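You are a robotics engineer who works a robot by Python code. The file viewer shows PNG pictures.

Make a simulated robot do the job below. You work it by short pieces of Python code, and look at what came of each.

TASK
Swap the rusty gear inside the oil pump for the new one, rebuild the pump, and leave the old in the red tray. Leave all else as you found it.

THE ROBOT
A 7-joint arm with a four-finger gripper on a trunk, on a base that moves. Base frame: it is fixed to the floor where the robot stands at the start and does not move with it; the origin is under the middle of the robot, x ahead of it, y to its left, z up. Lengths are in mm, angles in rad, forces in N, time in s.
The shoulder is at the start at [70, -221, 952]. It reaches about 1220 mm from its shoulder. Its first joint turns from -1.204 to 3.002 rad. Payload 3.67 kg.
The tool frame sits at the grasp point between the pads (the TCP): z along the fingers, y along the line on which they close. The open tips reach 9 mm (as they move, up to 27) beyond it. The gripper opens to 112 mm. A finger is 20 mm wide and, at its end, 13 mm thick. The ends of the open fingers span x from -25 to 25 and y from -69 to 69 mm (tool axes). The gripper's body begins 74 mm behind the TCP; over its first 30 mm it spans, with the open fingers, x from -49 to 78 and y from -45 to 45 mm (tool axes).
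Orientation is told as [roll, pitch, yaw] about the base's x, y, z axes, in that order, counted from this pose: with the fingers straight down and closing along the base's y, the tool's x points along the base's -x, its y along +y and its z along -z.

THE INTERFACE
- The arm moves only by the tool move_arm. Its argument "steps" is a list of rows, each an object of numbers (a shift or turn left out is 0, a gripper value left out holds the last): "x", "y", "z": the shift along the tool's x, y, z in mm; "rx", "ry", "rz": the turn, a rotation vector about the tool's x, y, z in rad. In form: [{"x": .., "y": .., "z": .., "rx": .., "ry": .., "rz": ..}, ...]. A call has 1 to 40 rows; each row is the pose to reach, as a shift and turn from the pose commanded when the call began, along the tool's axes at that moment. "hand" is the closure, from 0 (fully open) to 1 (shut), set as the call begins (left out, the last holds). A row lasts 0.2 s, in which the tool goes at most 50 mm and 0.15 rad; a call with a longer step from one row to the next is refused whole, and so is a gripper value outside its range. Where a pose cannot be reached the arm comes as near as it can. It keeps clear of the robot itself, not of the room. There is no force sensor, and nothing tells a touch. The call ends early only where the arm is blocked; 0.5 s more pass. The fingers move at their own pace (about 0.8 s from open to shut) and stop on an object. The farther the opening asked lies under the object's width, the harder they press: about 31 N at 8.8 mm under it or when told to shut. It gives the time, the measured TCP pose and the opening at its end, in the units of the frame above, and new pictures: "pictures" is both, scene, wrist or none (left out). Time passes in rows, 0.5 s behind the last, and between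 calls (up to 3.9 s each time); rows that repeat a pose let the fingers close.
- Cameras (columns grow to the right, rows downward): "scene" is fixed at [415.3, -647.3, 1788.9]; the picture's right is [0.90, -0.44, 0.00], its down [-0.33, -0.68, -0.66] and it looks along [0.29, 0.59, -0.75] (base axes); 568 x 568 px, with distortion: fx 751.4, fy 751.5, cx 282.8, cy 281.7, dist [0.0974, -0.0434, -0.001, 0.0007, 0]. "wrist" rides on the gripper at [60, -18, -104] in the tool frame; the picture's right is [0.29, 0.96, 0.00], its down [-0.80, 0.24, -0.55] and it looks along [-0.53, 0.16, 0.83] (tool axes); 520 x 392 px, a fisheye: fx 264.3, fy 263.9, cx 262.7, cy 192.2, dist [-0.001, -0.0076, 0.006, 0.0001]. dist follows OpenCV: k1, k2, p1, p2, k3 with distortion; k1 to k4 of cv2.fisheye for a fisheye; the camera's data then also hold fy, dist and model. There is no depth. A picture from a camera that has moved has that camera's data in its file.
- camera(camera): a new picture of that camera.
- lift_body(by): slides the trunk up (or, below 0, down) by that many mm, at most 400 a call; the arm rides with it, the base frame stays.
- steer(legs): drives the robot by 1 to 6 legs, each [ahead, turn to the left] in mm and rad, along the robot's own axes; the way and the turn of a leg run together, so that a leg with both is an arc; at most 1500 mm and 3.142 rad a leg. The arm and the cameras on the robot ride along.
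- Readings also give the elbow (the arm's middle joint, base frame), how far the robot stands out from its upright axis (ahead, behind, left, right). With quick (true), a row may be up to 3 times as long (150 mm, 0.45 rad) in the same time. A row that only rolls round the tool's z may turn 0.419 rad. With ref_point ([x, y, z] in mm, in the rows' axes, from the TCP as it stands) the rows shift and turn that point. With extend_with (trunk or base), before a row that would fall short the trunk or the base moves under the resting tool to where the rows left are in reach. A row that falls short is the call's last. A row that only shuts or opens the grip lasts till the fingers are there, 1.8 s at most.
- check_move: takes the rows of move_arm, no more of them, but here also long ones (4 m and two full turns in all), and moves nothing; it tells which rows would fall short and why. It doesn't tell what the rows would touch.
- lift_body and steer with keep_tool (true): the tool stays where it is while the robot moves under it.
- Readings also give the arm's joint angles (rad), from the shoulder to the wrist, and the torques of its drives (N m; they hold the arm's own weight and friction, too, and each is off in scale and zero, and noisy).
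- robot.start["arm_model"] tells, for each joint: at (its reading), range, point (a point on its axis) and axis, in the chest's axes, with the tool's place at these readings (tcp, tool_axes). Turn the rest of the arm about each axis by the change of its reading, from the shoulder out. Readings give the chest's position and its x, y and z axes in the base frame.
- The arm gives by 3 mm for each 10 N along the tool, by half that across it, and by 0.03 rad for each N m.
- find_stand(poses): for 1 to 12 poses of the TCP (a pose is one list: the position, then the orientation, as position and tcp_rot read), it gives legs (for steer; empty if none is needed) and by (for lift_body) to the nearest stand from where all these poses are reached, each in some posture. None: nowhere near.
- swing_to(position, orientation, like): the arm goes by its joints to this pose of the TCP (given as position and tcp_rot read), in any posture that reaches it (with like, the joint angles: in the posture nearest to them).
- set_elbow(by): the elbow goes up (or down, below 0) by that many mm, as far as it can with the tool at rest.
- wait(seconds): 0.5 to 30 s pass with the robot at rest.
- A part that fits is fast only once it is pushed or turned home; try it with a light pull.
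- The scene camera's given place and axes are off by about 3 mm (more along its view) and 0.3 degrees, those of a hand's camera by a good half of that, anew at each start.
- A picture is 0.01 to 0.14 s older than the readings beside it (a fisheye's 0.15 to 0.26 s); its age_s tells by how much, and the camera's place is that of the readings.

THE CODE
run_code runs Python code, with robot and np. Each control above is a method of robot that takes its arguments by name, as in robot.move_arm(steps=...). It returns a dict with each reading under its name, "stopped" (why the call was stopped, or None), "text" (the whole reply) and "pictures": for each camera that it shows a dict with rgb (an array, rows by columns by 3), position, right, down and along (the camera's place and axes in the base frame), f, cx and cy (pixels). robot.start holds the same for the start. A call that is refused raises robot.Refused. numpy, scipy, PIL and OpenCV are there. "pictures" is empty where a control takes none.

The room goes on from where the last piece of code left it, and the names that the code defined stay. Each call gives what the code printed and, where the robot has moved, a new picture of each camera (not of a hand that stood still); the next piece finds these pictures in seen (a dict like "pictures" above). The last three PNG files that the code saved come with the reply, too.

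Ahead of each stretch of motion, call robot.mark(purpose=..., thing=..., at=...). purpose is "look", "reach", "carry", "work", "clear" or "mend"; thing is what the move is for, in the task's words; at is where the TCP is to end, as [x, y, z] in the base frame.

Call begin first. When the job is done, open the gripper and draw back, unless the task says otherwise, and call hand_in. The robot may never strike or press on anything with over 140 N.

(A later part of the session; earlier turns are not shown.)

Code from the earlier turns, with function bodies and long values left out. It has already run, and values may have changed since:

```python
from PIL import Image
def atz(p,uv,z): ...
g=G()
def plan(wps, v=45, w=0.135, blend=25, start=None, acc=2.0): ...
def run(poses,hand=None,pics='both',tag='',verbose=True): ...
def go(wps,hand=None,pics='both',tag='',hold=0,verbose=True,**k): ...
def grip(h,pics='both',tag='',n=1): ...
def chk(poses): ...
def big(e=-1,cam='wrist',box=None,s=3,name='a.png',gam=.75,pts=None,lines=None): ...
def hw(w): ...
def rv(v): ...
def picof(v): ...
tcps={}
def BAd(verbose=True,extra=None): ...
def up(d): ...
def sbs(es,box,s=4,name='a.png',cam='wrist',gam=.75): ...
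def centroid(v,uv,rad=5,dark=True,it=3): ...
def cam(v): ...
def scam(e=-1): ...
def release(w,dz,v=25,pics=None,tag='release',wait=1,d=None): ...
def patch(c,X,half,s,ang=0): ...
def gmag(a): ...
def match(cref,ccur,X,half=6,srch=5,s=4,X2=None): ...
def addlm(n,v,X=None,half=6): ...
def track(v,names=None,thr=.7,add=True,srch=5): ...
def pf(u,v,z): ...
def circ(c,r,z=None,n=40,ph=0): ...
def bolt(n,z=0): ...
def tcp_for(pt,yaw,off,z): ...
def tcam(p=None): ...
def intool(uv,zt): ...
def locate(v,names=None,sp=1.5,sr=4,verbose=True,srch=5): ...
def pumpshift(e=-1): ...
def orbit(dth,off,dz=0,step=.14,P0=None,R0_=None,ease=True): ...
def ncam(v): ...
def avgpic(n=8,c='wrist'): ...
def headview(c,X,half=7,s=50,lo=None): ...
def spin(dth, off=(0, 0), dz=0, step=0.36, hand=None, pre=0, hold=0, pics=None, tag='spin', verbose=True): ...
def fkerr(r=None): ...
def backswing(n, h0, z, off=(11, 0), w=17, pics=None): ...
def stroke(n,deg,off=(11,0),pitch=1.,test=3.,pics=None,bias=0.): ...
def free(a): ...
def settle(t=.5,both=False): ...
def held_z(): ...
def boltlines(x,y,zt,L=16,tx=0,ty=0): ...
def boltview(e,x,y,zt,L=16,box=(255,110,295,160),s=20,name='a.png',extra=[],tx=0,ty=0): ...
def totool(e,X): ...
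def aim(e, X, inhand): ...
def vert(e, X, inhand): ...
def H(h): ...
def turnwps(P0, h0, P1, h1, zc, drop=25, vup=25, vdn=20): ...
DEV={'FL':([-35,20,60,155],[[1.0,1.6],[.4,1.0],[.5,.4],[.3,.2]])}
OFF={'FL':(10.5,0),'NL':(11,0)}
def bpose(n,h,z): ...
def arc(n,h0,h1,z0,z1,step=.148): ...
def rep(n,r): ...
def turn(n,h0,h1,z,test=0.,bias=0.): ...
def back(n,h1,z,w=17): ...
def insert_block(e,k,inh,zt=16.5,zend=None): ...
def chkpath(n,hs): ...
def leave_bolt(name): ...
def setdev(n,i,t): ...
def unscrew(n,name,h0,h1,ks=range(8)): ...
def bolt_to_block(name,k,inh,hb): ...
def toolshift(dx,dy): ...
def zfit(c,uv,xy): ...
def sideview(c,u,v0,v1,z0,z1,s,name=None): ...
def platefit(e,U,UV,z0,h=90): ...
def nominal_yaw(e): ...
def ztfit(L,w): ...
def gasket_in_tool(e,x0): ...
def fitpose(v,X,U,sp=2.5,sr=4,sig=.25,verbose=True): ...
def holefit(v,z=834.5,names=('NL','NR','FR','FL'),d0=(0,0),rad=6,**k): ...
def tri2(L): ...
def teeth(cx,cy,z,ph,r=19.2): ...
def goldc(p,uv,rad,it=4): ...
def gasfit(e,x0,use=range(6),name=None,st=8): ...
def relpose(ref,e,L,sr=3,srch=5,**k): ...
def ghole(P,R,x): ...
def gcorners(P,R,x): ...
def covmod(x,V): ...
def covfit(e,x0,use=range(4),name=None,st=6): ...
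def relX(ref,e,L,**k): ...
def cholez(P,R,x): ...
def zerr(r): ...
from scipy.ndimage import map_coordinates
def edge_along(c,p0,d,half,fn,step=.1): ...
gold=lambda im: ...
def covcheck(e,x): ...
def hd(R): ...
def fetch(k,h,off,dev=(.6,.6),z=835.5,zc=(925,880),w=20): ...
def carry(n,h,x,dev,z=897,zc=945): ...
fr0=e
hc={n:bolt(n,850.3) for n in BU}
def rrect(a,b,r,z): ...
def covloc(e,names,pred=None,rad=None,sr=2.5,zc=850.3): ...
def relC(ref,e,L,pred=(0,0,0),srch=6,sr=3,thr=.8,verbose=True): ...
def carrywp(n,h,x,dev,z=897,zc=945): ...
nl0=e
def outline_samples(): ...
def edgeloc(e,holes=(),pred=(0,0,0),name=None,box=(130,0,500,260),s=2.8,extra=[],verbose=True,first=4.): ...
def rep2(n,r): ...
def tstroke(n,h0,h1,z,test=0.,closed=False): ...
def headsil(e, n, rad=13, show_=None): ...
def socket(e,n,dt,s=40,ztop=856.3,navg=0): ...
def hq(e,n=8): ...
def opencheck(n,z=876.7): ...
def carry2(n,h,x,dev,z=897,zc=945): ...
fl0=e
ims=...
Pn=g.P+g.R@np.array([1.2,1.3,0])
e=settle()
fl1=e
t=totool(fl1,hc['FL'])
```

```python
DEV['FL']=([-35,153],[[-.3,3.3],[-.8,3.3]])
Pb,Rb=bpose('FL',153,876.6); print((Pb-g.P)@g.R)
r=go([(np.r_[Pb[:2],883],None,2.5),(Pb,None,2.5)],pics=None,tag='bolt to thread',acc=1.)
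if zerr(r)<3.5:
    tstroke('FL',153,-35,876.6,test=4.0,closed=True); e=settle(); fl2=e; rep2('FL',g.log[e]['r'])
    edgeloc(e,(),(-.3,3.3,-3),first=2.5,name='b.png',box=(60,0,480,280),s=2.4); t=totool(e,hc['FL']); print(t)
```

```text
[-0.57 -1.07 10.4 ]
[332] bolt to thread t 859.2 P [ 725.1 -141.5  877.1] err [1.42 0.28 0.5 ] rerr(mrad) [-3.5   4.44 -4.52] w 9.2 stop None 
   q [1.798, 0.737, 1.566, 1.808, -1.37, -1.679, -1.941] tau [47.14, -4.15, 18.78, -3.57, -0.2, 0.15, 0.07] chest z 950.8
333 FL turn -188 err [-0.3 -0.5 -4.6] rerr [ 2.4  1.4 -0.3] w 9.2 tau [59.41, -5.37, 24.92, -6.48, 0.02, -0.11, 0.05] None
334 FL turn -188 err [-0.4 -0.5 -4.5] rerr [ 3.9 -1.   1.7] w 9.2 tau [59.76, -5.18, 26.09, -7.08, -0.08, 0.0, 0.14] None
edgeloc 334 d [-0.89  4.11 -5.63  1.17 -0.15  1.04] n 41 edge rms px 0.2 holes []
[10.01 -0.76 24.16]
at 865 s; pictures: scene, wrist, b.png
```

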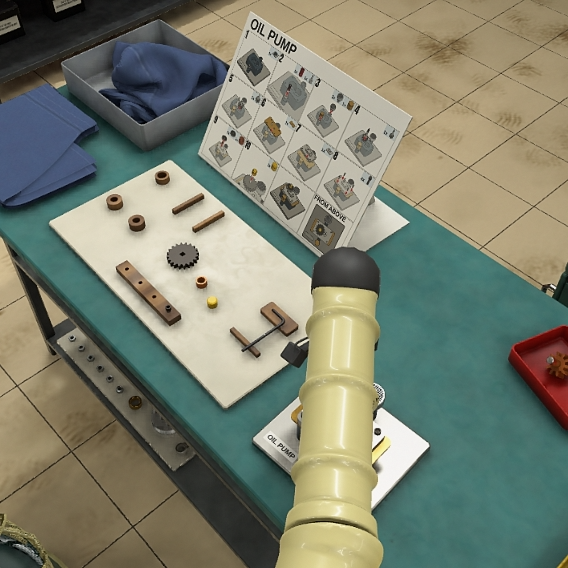

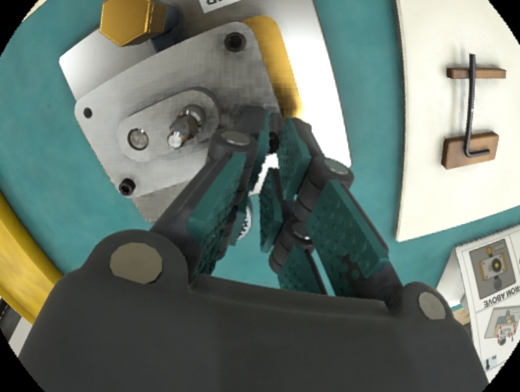

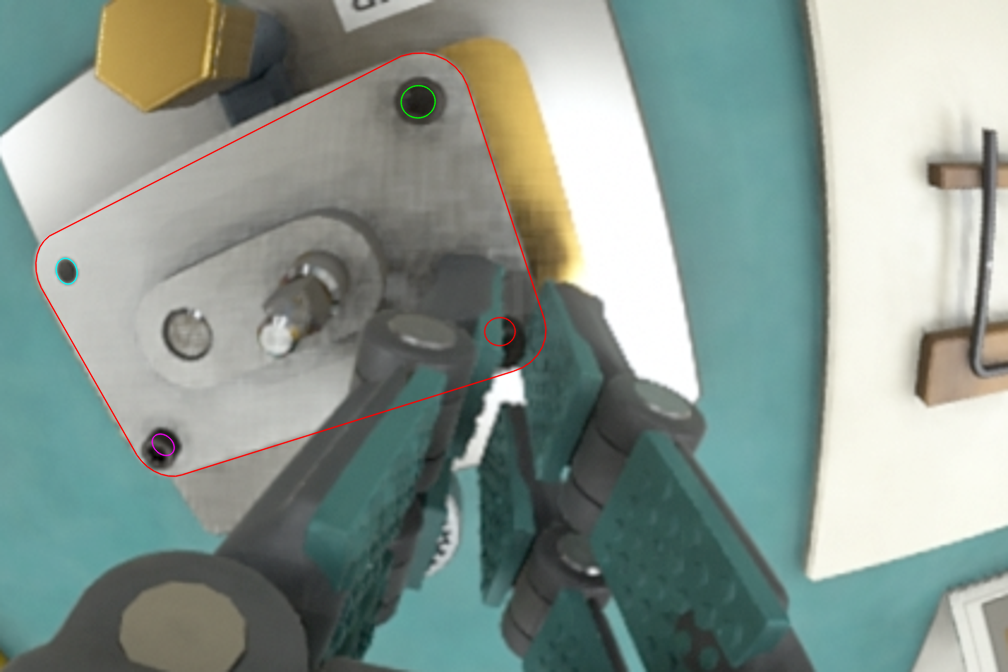

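```python
DEV['FL']=([-35,153],[[-.7,3.7],[-.8,3.3]])
for z in (876.5,876.3,876.1,875.9,875.7,875.6,875.5):
    back('FL',153,z); tstroke('FL',153,-35,z)
back('FL',153,875.4); e=settle(); fl3=e; hq(e,6)
edgeloc(e,('NR',),(-.8,3.3,0),first=2.); dt=headsil(e,'FL'); s0=socket(e,'FL',dt)
tstroke('FL',153,3,875.3); fl4=opencheck('FL',875.9)
edgeloc(fl4,('NR',),(-.7,3.5,0),first=2.5,name='c.png',box=(60,0,480,280),s=2.4); dt=headsil(fl4,'FL'); s1=socket(fl4,'FL',dt)
Image.fromarray(np.hstack([s0,s1])).save('a.png'); sbs([fl3,fl4],(252,118,288,154),16,'b.png',gam=.45)
```

```text
336 FL turn -376 err [-0.1  0.7  1.2] rerr [ 2.1 -3.7 -4.3] w 9.6 tau [50.78, -5.63, 17.27, -5.82, -0.42, -0.36, 0.1] None
338 FL turn -564 err [-0.   0.1  1.7] rerr [ 2.7  2.4 -2.3] w 9.4 tau [48.58, -5.52, 17.39, -7.78, -0.62, 0.24, -0.03] None
340 FL turn -752 err [-0.3 -0.2  0.8] rerr [ 3.4 -3.  -2.3] w 9.8 tau [48.17, -6.27, 16.83, -5.28, 0.31, -0.93, 0.0] None
342 FL turn -940 err [ 0.4 -0.6  0.7] rerr [ 0.3  5.1 -3.3] w 10.2 tau [50.47, -5.6, 18.87, -6.24, -0.41, -0.05, 0.09] None
344 FL turn -1128 err [ 1.3 -0.5  0.3] rerr [ 1.   3.9 -5.3] w 9.7 tau [47.79, -7.71, 16.37, -5.19, 0.07, 0.0, 0.02] None
346 FL turn -1316 err [-0.6  0.1  0.7] rerr [ 3.5  5.3 -5.3] w 9.9 tau [48.28, -5.54, 16.93, -6.37, -0.08, -0.98, -0.02] None
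348 FL turn -1504 err [2.  0.2 1.1] rerr [ 1.7 -1.5 -1.3] w 9.1 tau [49.08, -7.98, 18.28, -5.73, -0.16, 0.18, 0.14] None
edgeloc 350 d [-1.24  2.73 -0.52  0.49  0.08  1.08] n 20 edge rms px 0.23 holes [0.03 0.03]
350 FL head offset in tool (x,y) if seated [ 0.05 -0.44] r px 10.19 n 34
350 hex phase [(np.float64(-7.9), np.float64(0.31)), (np.float64(-2.4), np.float64(0.5)), (np.float64(-1.1), np.float64(0.19))]
351 FL turn -1654 err [0.3 0.2 1.9] rerr [ 2.5 -3.3 -0.5] w 9.3 tau [47.52, -5.36, 17.87, -4.28, -0.25, -0.19, 0.26] None
edgeloc 353 d [-0.66  3.96 -0.21  0.3  -1.23  0.87] n 32 edge rms px 0.16 holes [0.69 0.08]
353 FL head offset in tool (x,y) if seated [0.16 0.67] r px 10.09 n 36
353 hex phase [(np.float64(-16.5), np.float64(0.56)), (np.float64(26.3), np.float64(0.46)), (np.float64(21.4), np.float64(1.11))]
at 959 s; pictures: scene, wrist, c.png, a.png, b.png
```

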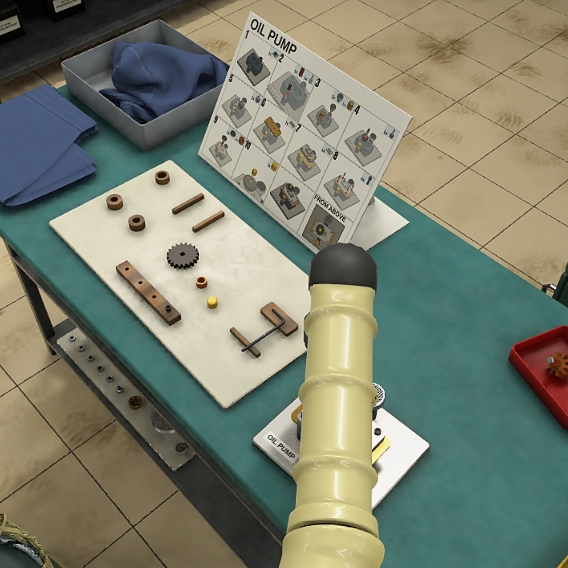

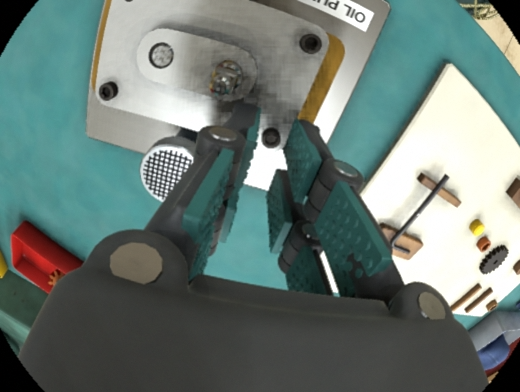

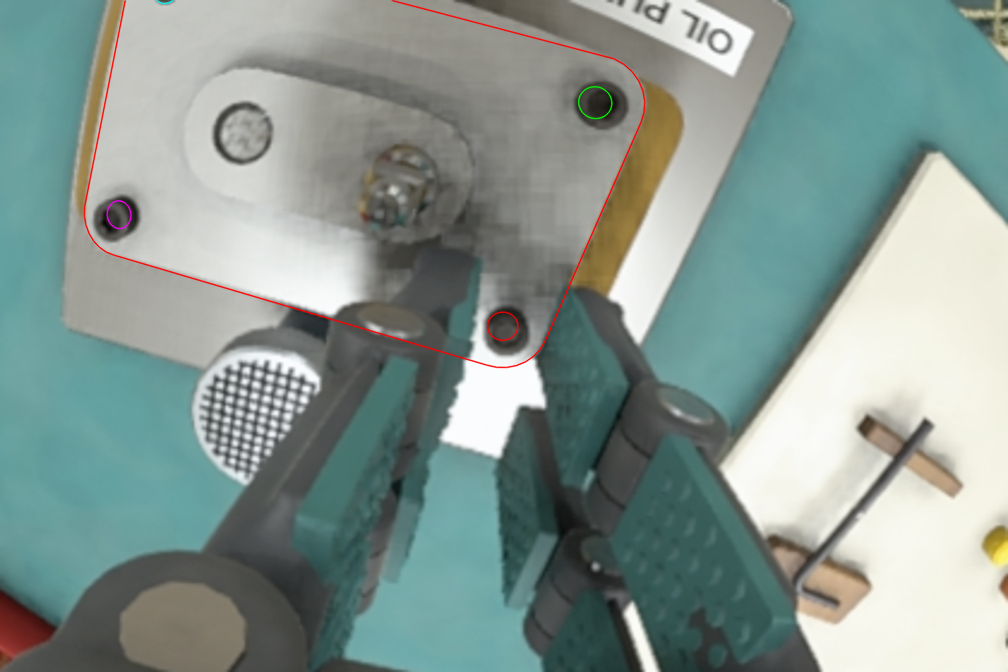

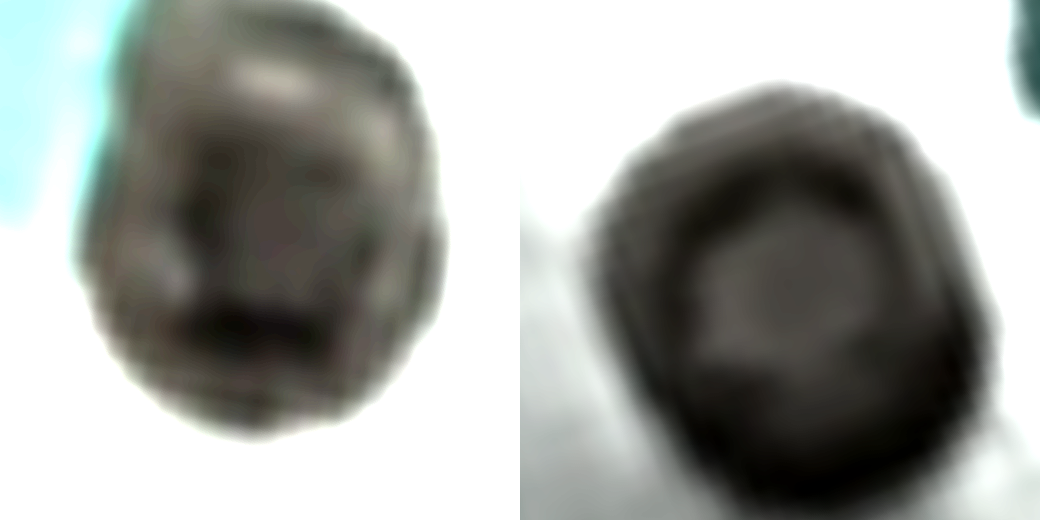

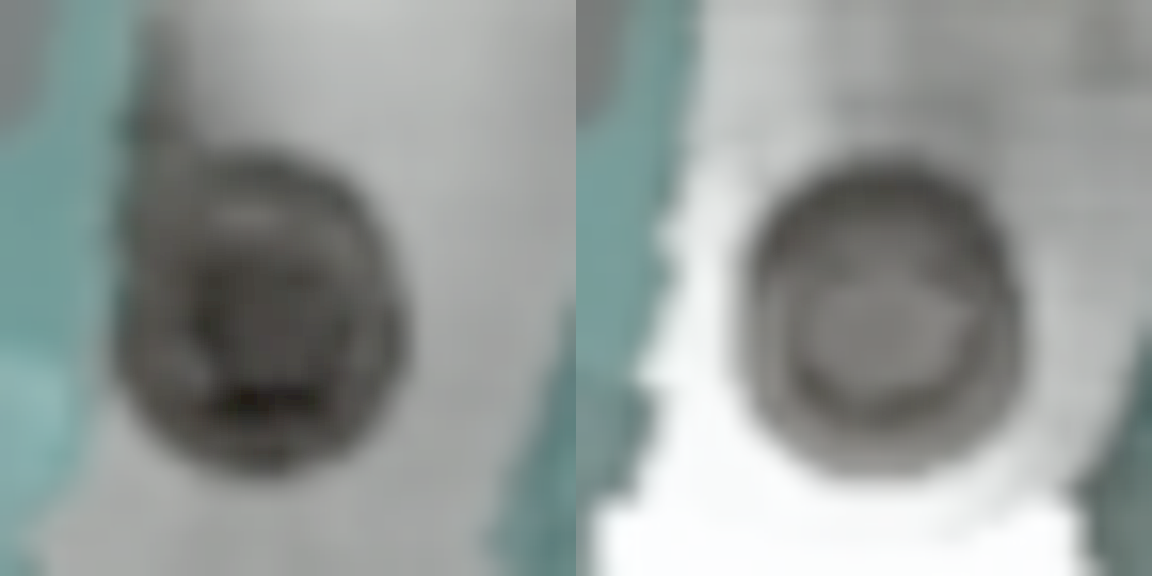

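```python
run([bpose('FL',3,875.0)],None,None,'deeper',verbose=False)
tstroke('FL',3,-29,875.0); fl5=opencheck('FL',875.9)
edgeloc(fl5,('NR',),(-.7,3.5,0),first=2.5); dt=headsil(fl5,'FL'); s2=socket(fl5,'FL',dt)
Image.fromarray(np.hstack([s1,s2])).save('a.png'); sbs([fl4,fl5],(252,118,288,154),16,'b.png',gam=.45)
```

```text
355 FL turn -1686 err [0.7 0.4 2.3] rerr [ 4.9 -0.7  1. ] w 10.0 tau [48.06, -4.82, 16.47, -6.34, -0.12, -0.82, 0.14] None
edgeloc 357 d [-1.17  3.36  0.42 -0.01  0.79  0.99] n 45 edge rms px 0.17 holes [-0.25  0.03]
357 FL head offset in tool (x,y) if seated [-0.16  2.15] r px 11.63 n 30
357 hex phase [(np.float64(19.9), np.float64(0.24)), (np.float64(14.8), np.float64(0.49)), (np.float64(22.7), np.float64(0.42))]
at 963 s; pictures: scene, wrist, a.png, b.png
```

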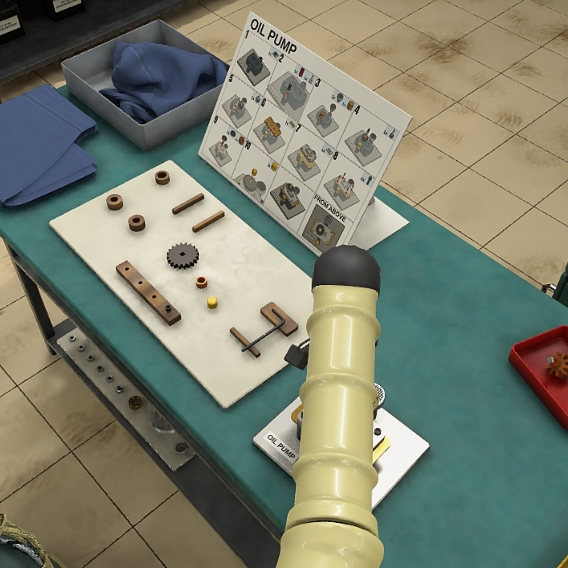

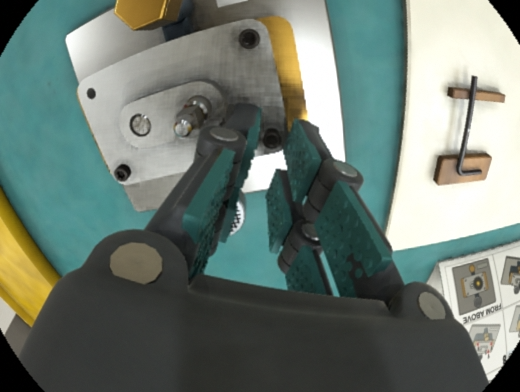

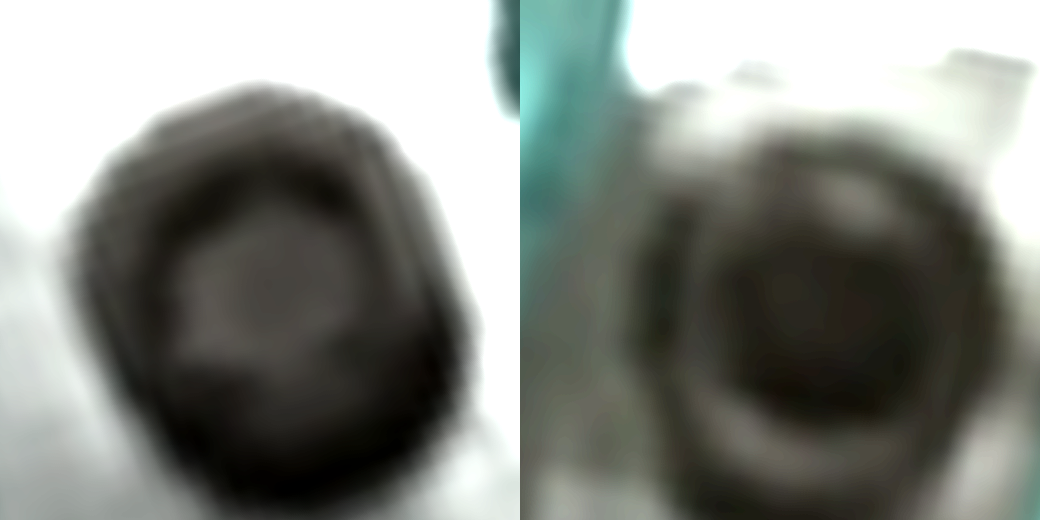

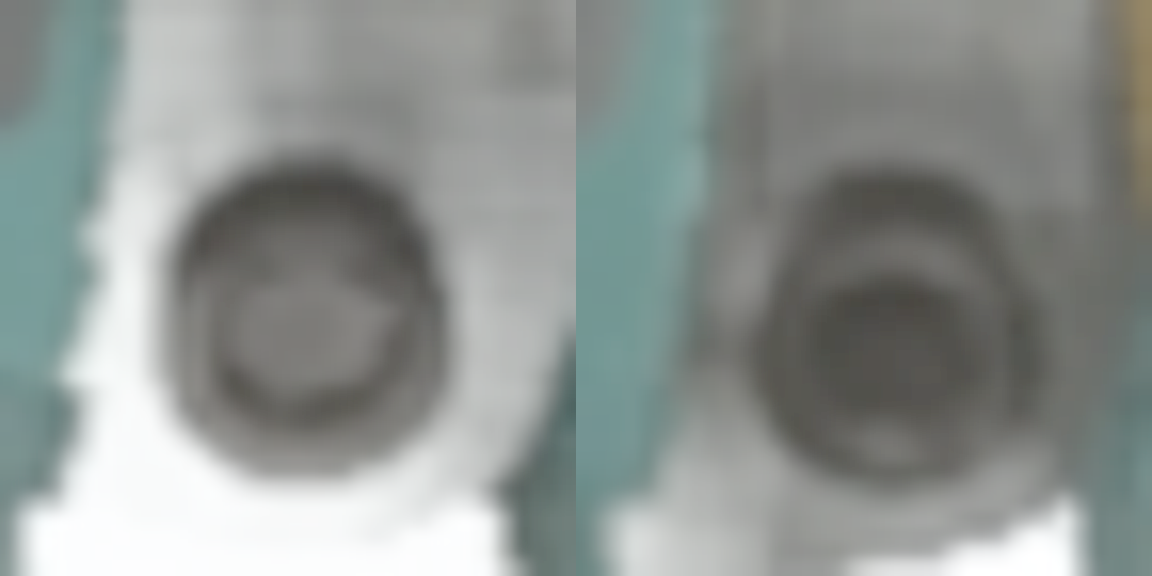

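```python
hq(fl5,16)
def socket2(e,n,uv,s=40):
    c=cam(e); X=atz(c,uv,856.3); P,R=tcps[e]; dt=(X-bolt(n,856.3))@R; print('dt',dt.round(2)); return socket(e,n,dt,s)
s2=socket2(fl5,'FL',(252+(893-576)/16-.5,118+352/16-.5)); s1=socket2(fl4,'FL',(252+303/16-.5,118+338/16-.5)); s0=socket2(fl3,'FL',(252+268/16-.5,118+335/16-.5))
Image.fromarray(np.hstack([s0,s1,s2])).save('a.png')
p=picof(fl5)['rgb'][122:152,256:286].astype(float).mean(2); p=np.clip((p-p.min())/28,0,1)*255
Image.fromarray(p.astype(np.uint8)).resize((750,750),Image.LANCZOS).save('b.png')
```

```text
dt [0.79 0.36 0.  ]
357 hex phase [(np.float64(-17.0), np.float64(0.29)), (np.float64(-21.9), np.float64(0.45)), (np.float64(-24.6), np.float64(0.51))]
dt [ 0.74  0.41 -0.  ]
353 hex phase [(np.float64(10.6), np.float64(1.28)), (np.float64(9.5), np.float64(1.3)), (np.float64(7.6), np.float64(0.92))]
dt [ 0.61 -0.36 -0.  ]
350 hex phase [(np.float64(-8.9), np.float64(0.9)), (np.float64(-7.0), np.float64(1.12)), (np.float64(-5.1), np.float64(0.93))]
at 963 s; pictures: a.png, b.png
```

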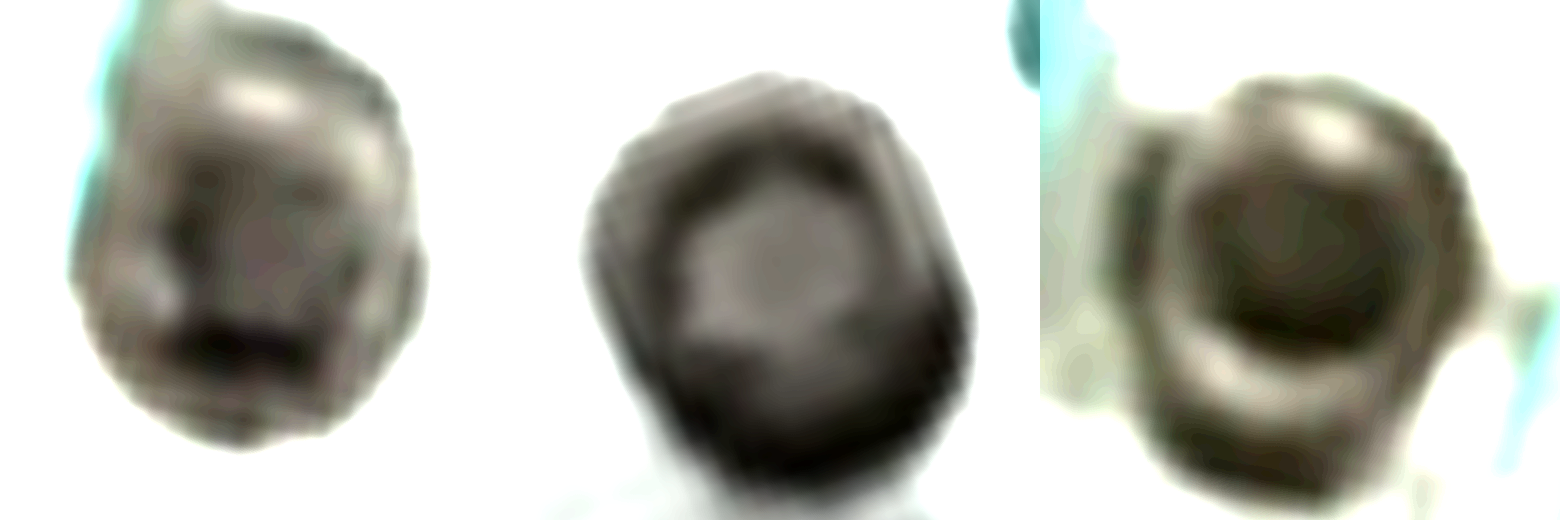

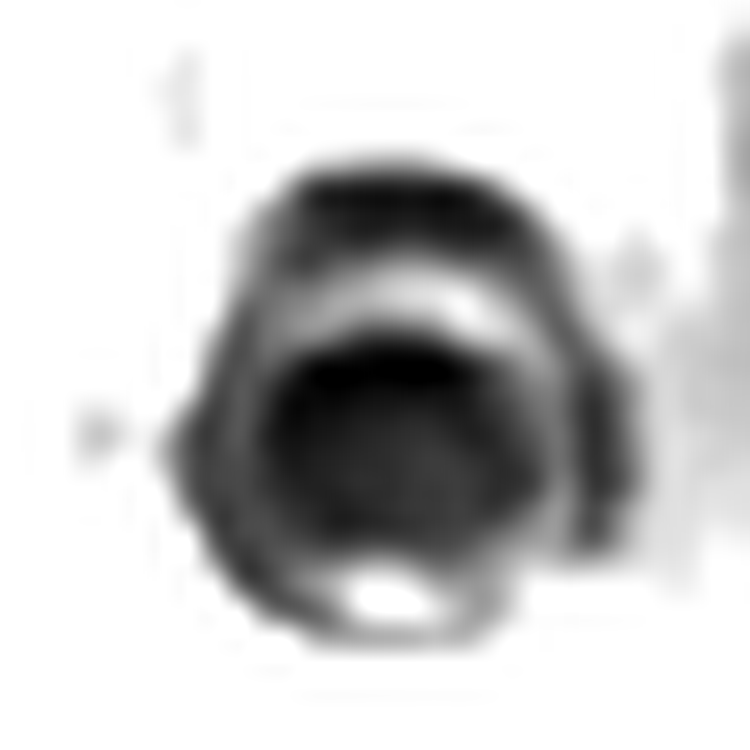

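```python
robot.mark(purpose='look',thing='bolt',at=bpose('FL',3,875.9)[0].tolist())
run(arc('FL',-29,3,875.9,875.9),None,None,'look FL',verbose=False); g.head=3; e=settle(); fl6=e; hq(e,8)
def enh(e,box=(255,121,287,153),s=20):
    p=picof(e)['rgb'][box[1]:box[3],box[0]:box[2]].astype(float).mean(2); p=np.clip((p-p.min())/50,0,1)*255
    return np.array(Image.fromarray(p.astype(np.uint8)).resize((p.shape[1]*s,p.shape[0]*s),Image.LANCZOS))
Image.fromarray(np.hstack([enh(fl4),enh(fl6)])).save('a.png')
```

```text
at 965 s; pictures: scene, wrist, a.png
```

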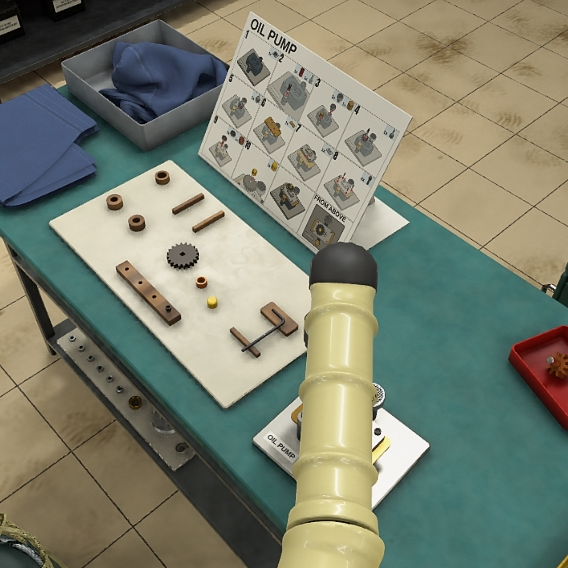

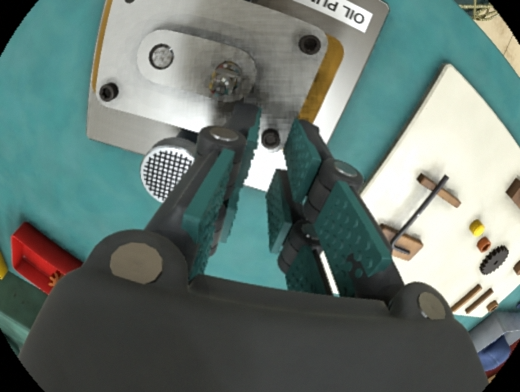

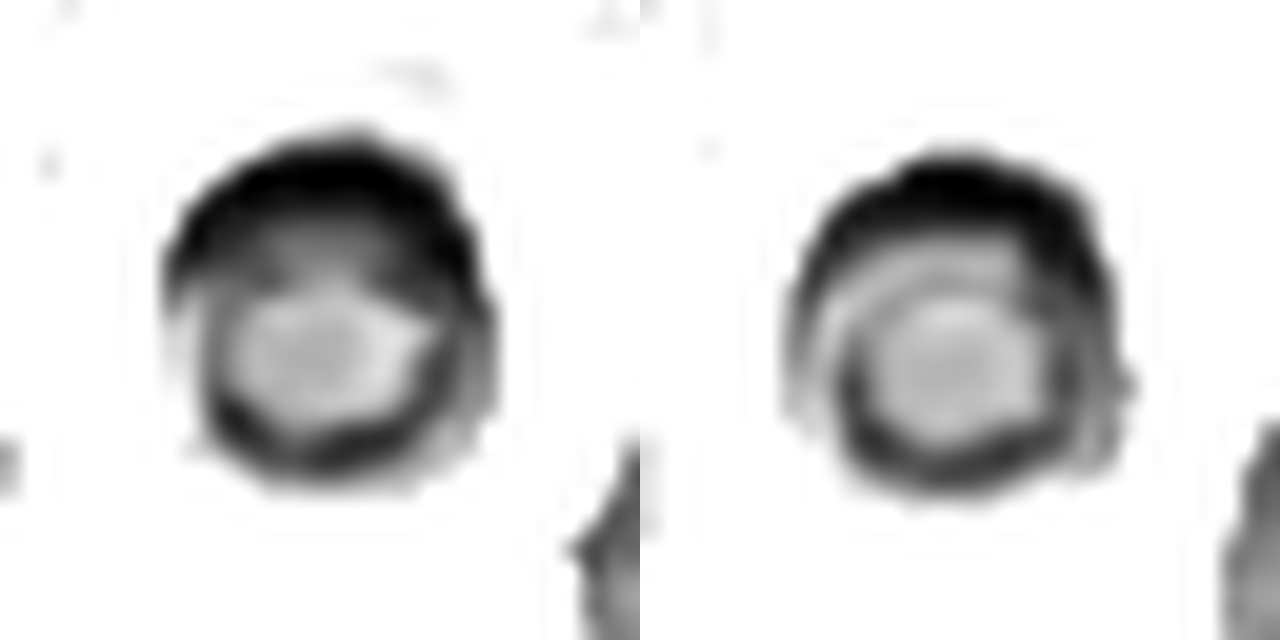

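```python
def polar(e,uv,rs=np.arange(2,8.1,.25)):
    im=picof(e)['rgb'].astype(float).mean(2); a=np.radians(np.arange(0,360,2.))
    return map_coordinates(im,[uv[1]+np.outer(rs,np.cos(a))*.93,uv[0]+np.outer(rs,np.sin(a))],order=3)
def sockc(e,uv):
    im=picof(e)['rgb'].astype(float).mean(2); u=np.array(uv,float); a=np.radians(np.arange(-110,111,5.))
    for it in range(4):
        t=np.arange(2.5,7.5,.1); rr=[]
        for q in a:
            v=map_coordinates(im,[u[1]+t*np.cos(q)*.93,u[0]+t*np.sin(q)],order=3); rr.append(t[3+(v[6:]-v[:-6]).argmin()])
        rr=np.array(rr); M=np.c_[np.ones(len(a)),np.sin(a),np.cos(a),np.cos(6*a),np.sin(6*a)]; cf=np.linalg.lstsq(M,rr,rcond=None)[0]; u+=[cf[1]*.7,cf[2]*.7*.93]
    print(e,'centre',u.round(2),'r',cf[0].round(2),'vertex at',round(np.degrees(np.arctan2(cf[4],cf[3]))/6,1),'amp',np.hypot(cf[3],cf[4]).round(2)); return u
u4=sockc(fl4,(255+325/20-.5,121+360/20-.5)); u6=sockc(fl6,(255+315/20-.5,121+372/20-.5))
A=np.vstack([np.roll(polar(fl4,u4),90,1),np.roll(polar(fl6,u6),90,1)]); A=np.clip((A-A.min())/50,0,1)*255
Image.fromarray(A.astype(np.uint8)).resize((1080,400),Image.BICUBIC).save('a.png')
```

```text
353 centre [270.79 137.68] r 4.74 vertex at -18.4 amp 0.18
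359 centre [269.58 137.6 ] r 5.37 vertex at 25.3 amp 0.26
at 965 s; pictures: a.png
```

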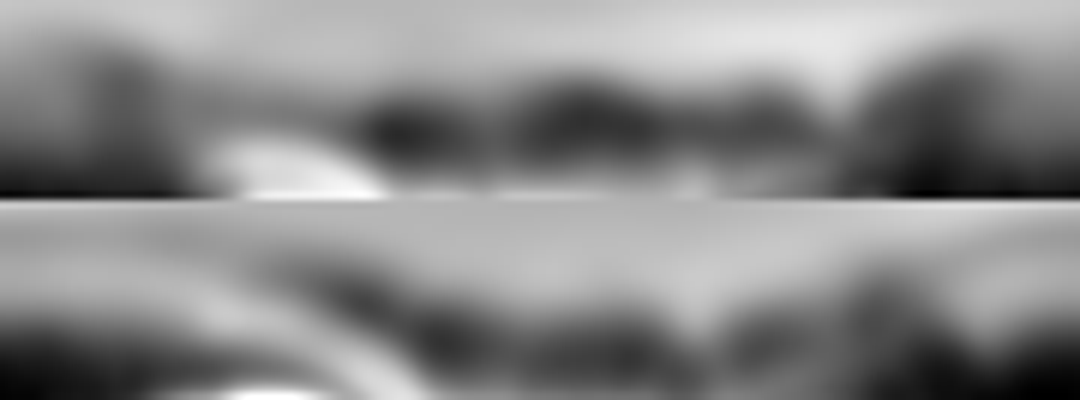

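```python
e=fetch(1,100,10.8,z=834); b1=e
boltview(e,10.8,-.2,17.5,L=4,box=(250,110,300,165),s=12)
Pb,Rb=tcp_for(bolt('NR')[:2],H(198),(10.8,0),897)
chk(plan([(g.P+[0,0,100],None),(Pb+[0,0,48],Rb),(Pb-[0,0,22],Rb)]))
```

```text
[360] at bolt1 t 969.2 P [581.2 152.4 834.3] err [1.66 0.38 0.3 ] rerr(mrad) [-0.36 -1.37 -0.5 ] w 19.6 stop None 
   q [1.785, 0.276, 1.562, 1.901, -1.361, -1.553, -0.476] tau [48.87, 0.01, 17.48, -4.23, 0.02, -0.01, 0.11] chest z 949.9
every row is in reach
at 970 s; pictures: scene, wrist, a.png
```

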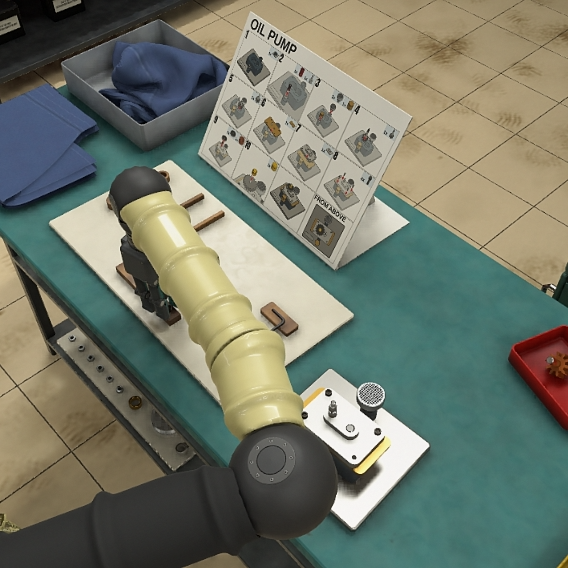

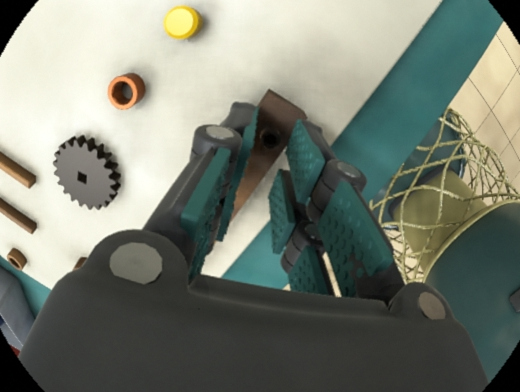

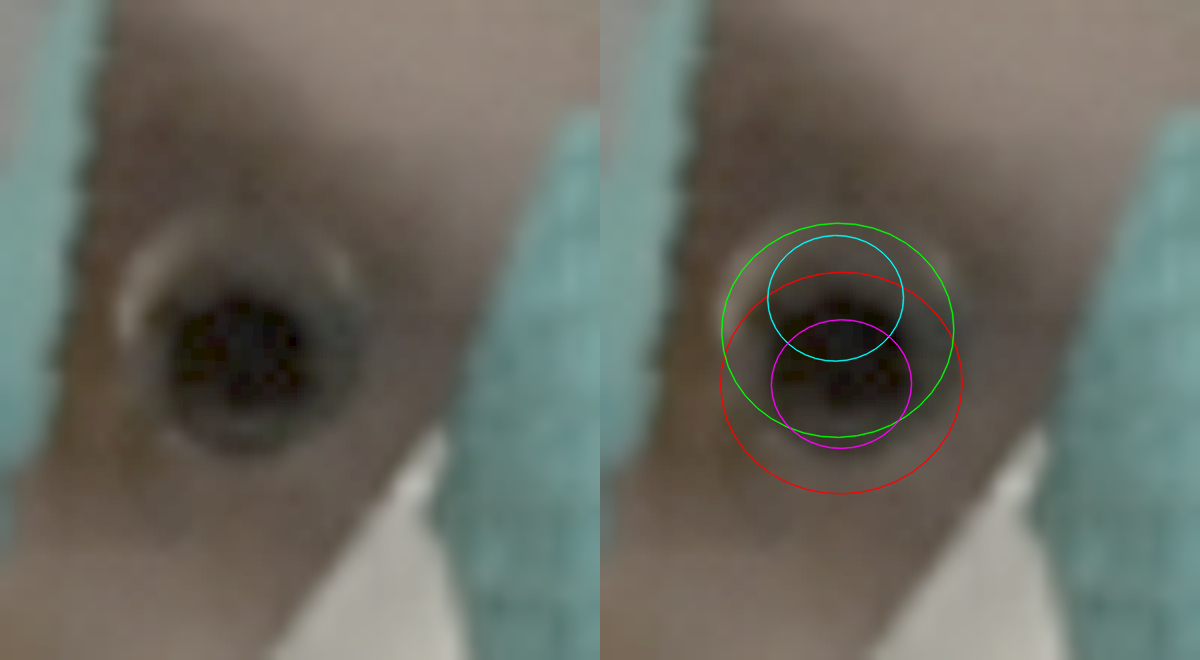

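```python
grip(1,pics=None,tag='grip bolt',n=2)
e=carry2('NR',198,12.0,(-.8,3.3)); nr0=e; hq(e,8)
edgeloc(e,(),(-.8,3.3,0),first=2.5,name='b.png',box=(100,0,480,280),s=2.6); t=totool(e,hc['NR']); print(t)
boltview(e,12.0,-.2,17,L=19,box=(255,105,295,160),s=15,extra=[circ(t,3.3)])
```

```text
[362] grip bolt t 970.7 P [581.3 152.3 834.5] err [1.76 0.28 0.5 ] rerr(mrad) [-0.36 -1.37 -2.5 ] w 9.5 stop None 
   q [1.784, 0.276, 1.562, 1.901, -1.361, -1.552, -0.476] tau [48.23, -0.07, 17.45, -4.03, 0.01, 0.15, 0.15] chest z 949.9
[363] over NR t 975.2 P [ 708.7 -255.3  896.7] err [ 0.32 -0.53 -0.3 ] rerr(mrad) [3.13 2.49 2.26] w 9.5 stop None 
   q [1.833, 0.927, 1.564, 1.848, -1.36, -1.721, -2.876] tau [43.96, -7.29, 18.36, -3.39, 0.33, -0.03, 0.2] chest z 951.5
edgeloc 364 d [-0.7   3.71  0.5   0.26  0.08  0.43] n 31 edge rms px 0.14 holes []
[11.8   0.02 47.16]
at 976 s; pictures: scene, wrist, b.png, a.png
```

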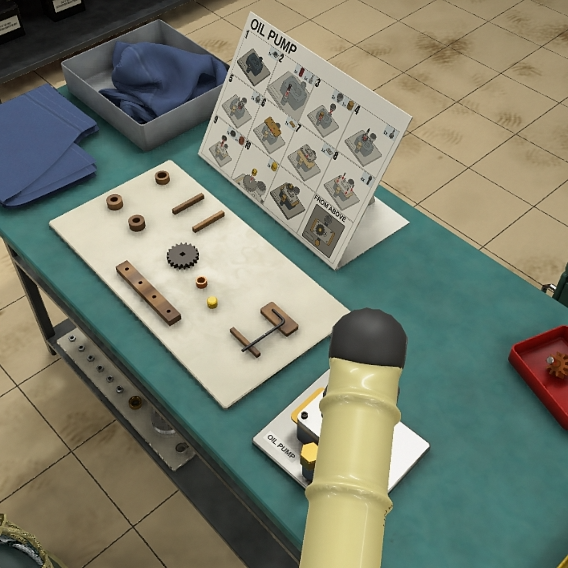

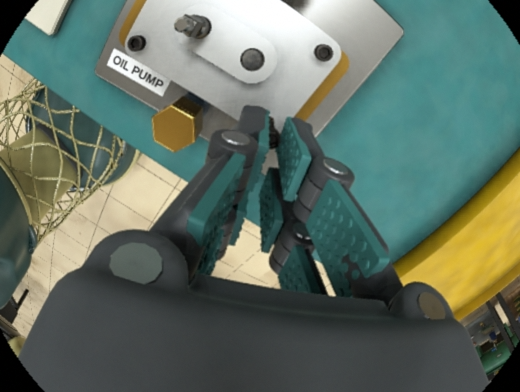

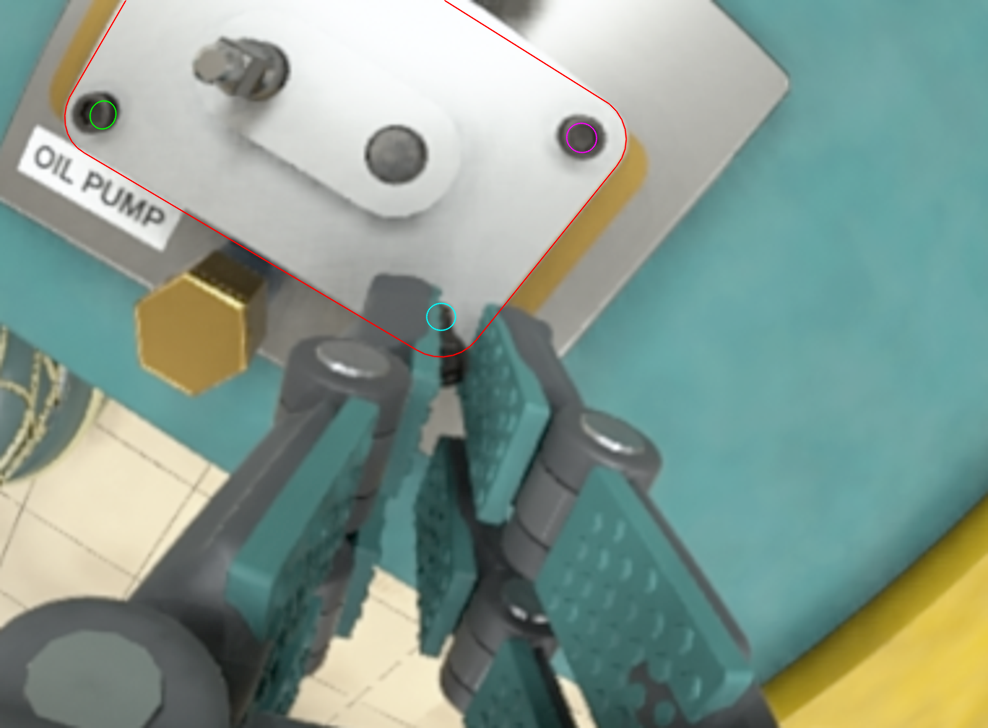

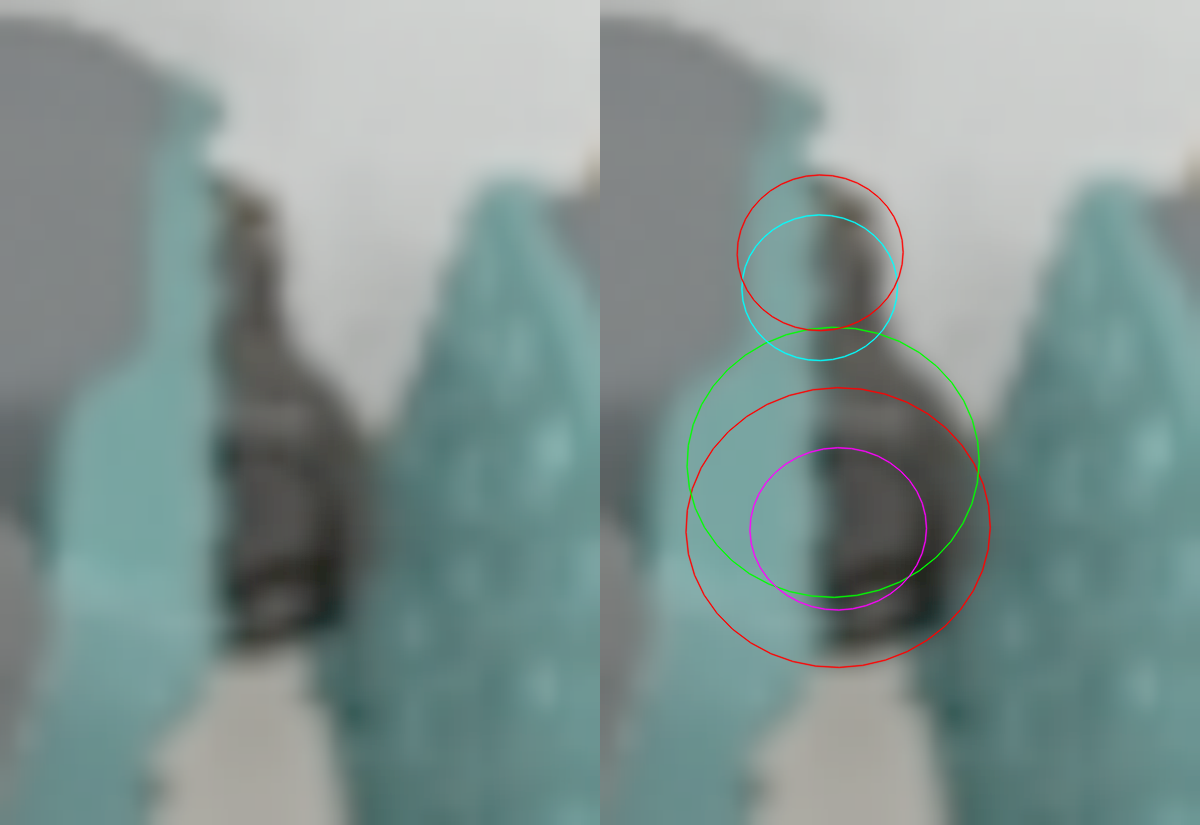

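```python
robot.mark(purpose='work',thing='bolt',at=[float(g.P[0]),float(g.P[1]),877.])
Pn=g.P+g.R@np.array([-.2,.3,0])
r=go([(np.r_[Pn[:2],887],None,2.5)],pics=None,tag='bolt entering',acc=1.)
OFF['NR']=(12.0,-.2); DEV['NR']=([-35,153,198],[[-.6,3.5],[-.8,3.5],[-.8,3.6]])
if zerr(r)<2.2:
    Pb,Rb=bpose('NR',198,876.6); print((Pb-g.P)@g.R)
    r=go([(Pb,None,3)],pics=None,tag='bolt to thread',acc=1.)
    if zerr(r)<3.5:
        tstroke('NR',198,149,876.6,closed=True)
        P0=g.P.copy(); OFF['NR']=(-10.8,-.2); Pb,Rb=bpose('NR',149,876.6)
        run([(P0+[0,0,.5],g.R)]+plan([(Pb,Rb,10)],start=(P0+[0,0,.5],g.R),acc=1.),hw(17),None,'to far pair'); e=settle(); nr1=e
        edgeloc(e,(),(-.8,3.5,0),first=2.5,name='b.png',box=(60,0,480,280),s=2.4); t=totool(e,hc['NR']); print(t)
        boltview(e,t[0],t[1],t[2]-10,L=4,box=(240,150,285,200),s=14)
```

```text
[365] bolt entering t 977.1 P [ 708.8 -254.6  885.3] err [ 0.39  0.53 -1.7 ] rerr(mrad) [2.51 3.27 2.26] w 9.5 stop None 
   q [1.826, 0.929, 1.552, 1.855, -1.368, -1.705, -2.875] tau [43.46, -7.81, 17.35, -3.35, 0.03, 0.27, 0.09] chest z 951.5
[ 0.01 -0.06 10.4 ]
[366] bolt to thread t 978.3 P [ 708.7 -255.7  878.3] err [ 0.32 -0.63  1.7 ] rerr(mrad) [2.51 3.27 4.26] w 9.5 stop None 
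   q [1.819, 0.932, 1.543, 1.862, -1.375, -1.693, -2.875] tau [43.15, -6.13, 17.27, -4.65, -0.26, 0.3, 0.23] chest z 951.5
367 NR turn -49 err [-0.2  0.4  0.9] rerr [ 3.7 -1.7  1.3] w 9.5 tau [42.37, -6.01, 17.62, -4.74, -0.05, -0.4, 0.32] None
[368] to far pair t 982.2 P [ 728.4 -248.8  878.7] err [0.16 0.76 2.1 ] rerr(mrad) [ 3.93 -0.73  3.28] w 16.7 stop None 
   q [1.85, 0.899, 1.499, 1.812, -1.367, -1.669, -2.04] tau [45.77, -7.95, 18.33, -3.07, -0.01, 0.05, 0.12] chest z 950.7
edgeloc 369 d [-1.06  4.38  1.19  1.55 -1.09 -0.49] n 35 edge rms px 0.55 holes []
[-10.38   0.56  27.49]
at 983 s; pictures: scene, wrist, b.png, a.png
```

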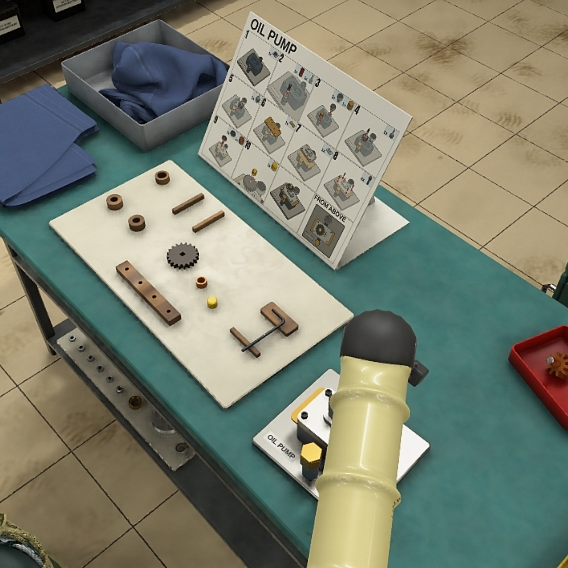

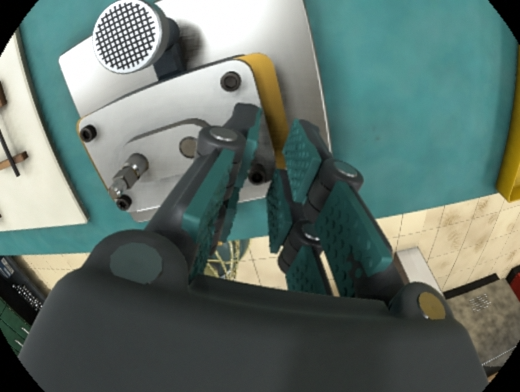

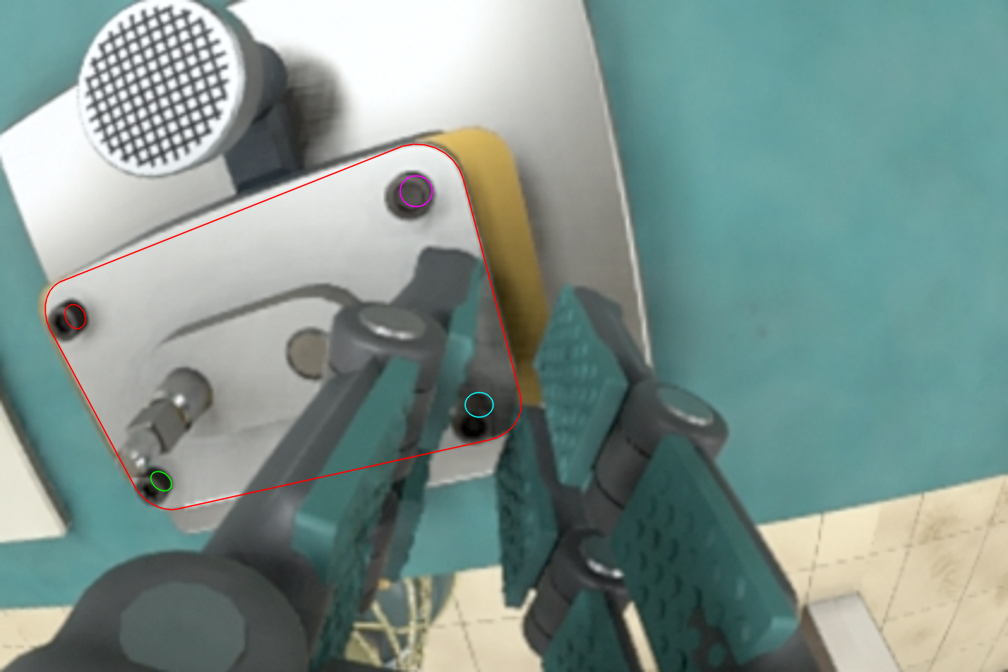

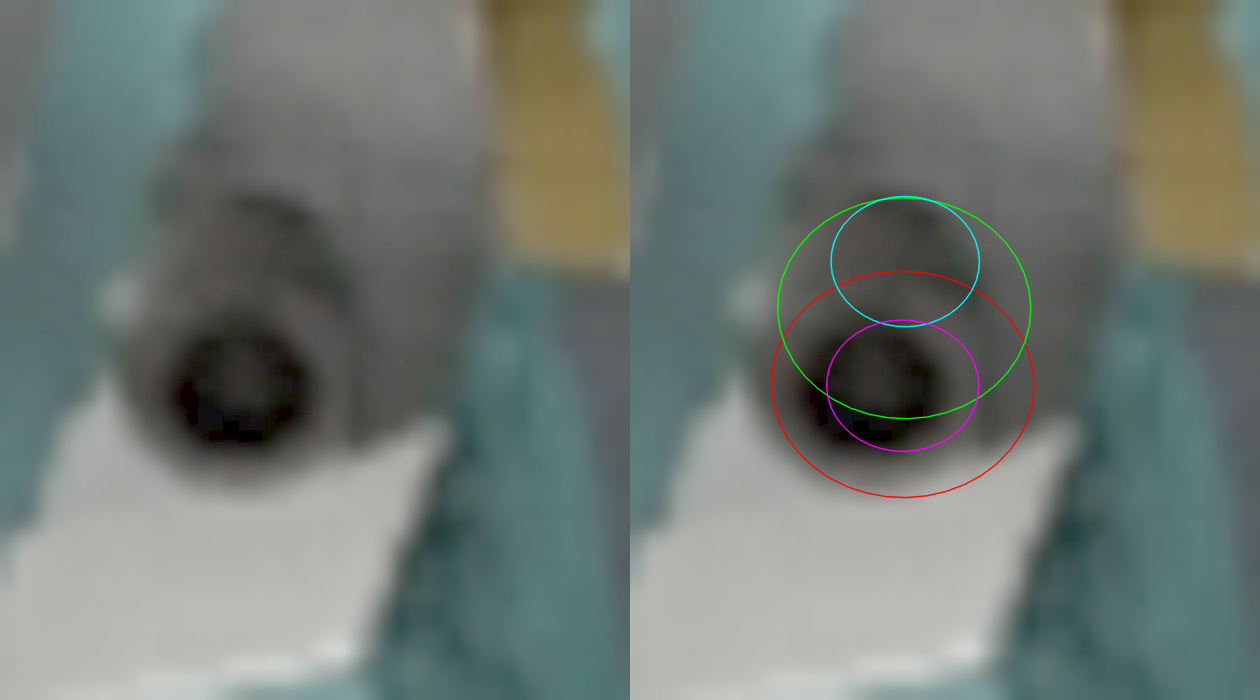

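```python
run([bpose('NR',149,876.6)]*2+[bpose('NR',149,875.9)],1,None,'grip NR',verbose=False)
r=tstroke('NR',149,-35,875.9,test=4.0,closed=True)
if zerr(r)<-2:
    for z in (876.2,876.0,875.8,875.6,875.5,875.4,875.3):
        back('NR',153,z); tstroke('NR',153,-35,z)
    back('NR',95,875.2); tstroke('NR',95,-1,875.1); nr2=opencheck('NR',875.9); hq(nr2,10)
    edgeloc(nr2,(),(-.7,3.5,0),first=2.5,name='c.png',box=(60,0,480,280),s=2.4); headsil(nr2,'NR')
    Image.fromarray(enh(nr2,(241,158,273,190))).save('a.png')
```

```text
371 NR turn -233 err [ 0.7 -0.8 -2.3] rerr [-1.  -3.9  1.7] w 9.7 tau [46.86, -10.23, 19.7, -5.23, 0.32, -0.64, 0.22] None
373 NR turn -421 err [-0.6  0.8  1. ] rerr [ 0.8  2.9 -2.3] w 9.9 tau [44.65, -11.3, 17.91, -6.39, -0.49, 0.14, 0.1] None
375 NR turn -609 err [-0.1 -0.8 -1.3] rerr [ 1.3  4.8 -2.3] w 10.3 tau [46.0, -11.29, 18.43, -4.19, 0.45, -0.39, 0.13] None
377 NR turn -797 err [-0.9  0.5 -0.6] rerr [-0.5  2.2 -1.3] w 9.7 tau [45.52, -11.24, 19.17, -5.51, -0.39, 0.71, 0.08] None
379 NR turn -985 err [-0.7 -0.2  0.2] rerr [-0.7  1.2 -4.3] w 9.3 tau [41.03, -12.0, 17.21, -4.64, 0.74, 0.09, 0.14] None
381 NR turn -1173 err [ 0.7 -0.8  0.7] rerr [-0.7  1.2 -2.3] w 10.0 tau [43.32, -12.38, 17.35, -4.64, 0.95, 0.5, -0.12] None
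383 NR turn -1361 err [0.6 0.  0.6] rerr [-0.7  5.3 -2.3] w 9.9 tau [43.02, -11.15, 17.06, -5.36, -0.14, 0.25, 0.29] None
385 NR turn -1549 err [-0.4 -0.3  1.6] rerr [-2.4 -1.4 -6.3] w 9.5 tau [41.89, -11.62, 17.84, -3.98, 0.68, 0.15, -0.01] None
387 NR turn -1645 err [1.6 1.5 0.8] rerr [-2.2  0.3  5.3] w 9.3 tau [42.46, -10.82, 16.99, -4.5, 0.77, 0.42, 0.12] None
edgeloc 389 d [-0.1   3.23  0.37  0.08 -0.04  0.18] n 9 edge rms px 0.23 holes []
389 NR head offset in tool (x,y) if seated [ 0.2  -1.57] r px 9.59 n 31
at 1079 s; pictures: scene, wrist, c.png, a.png
```

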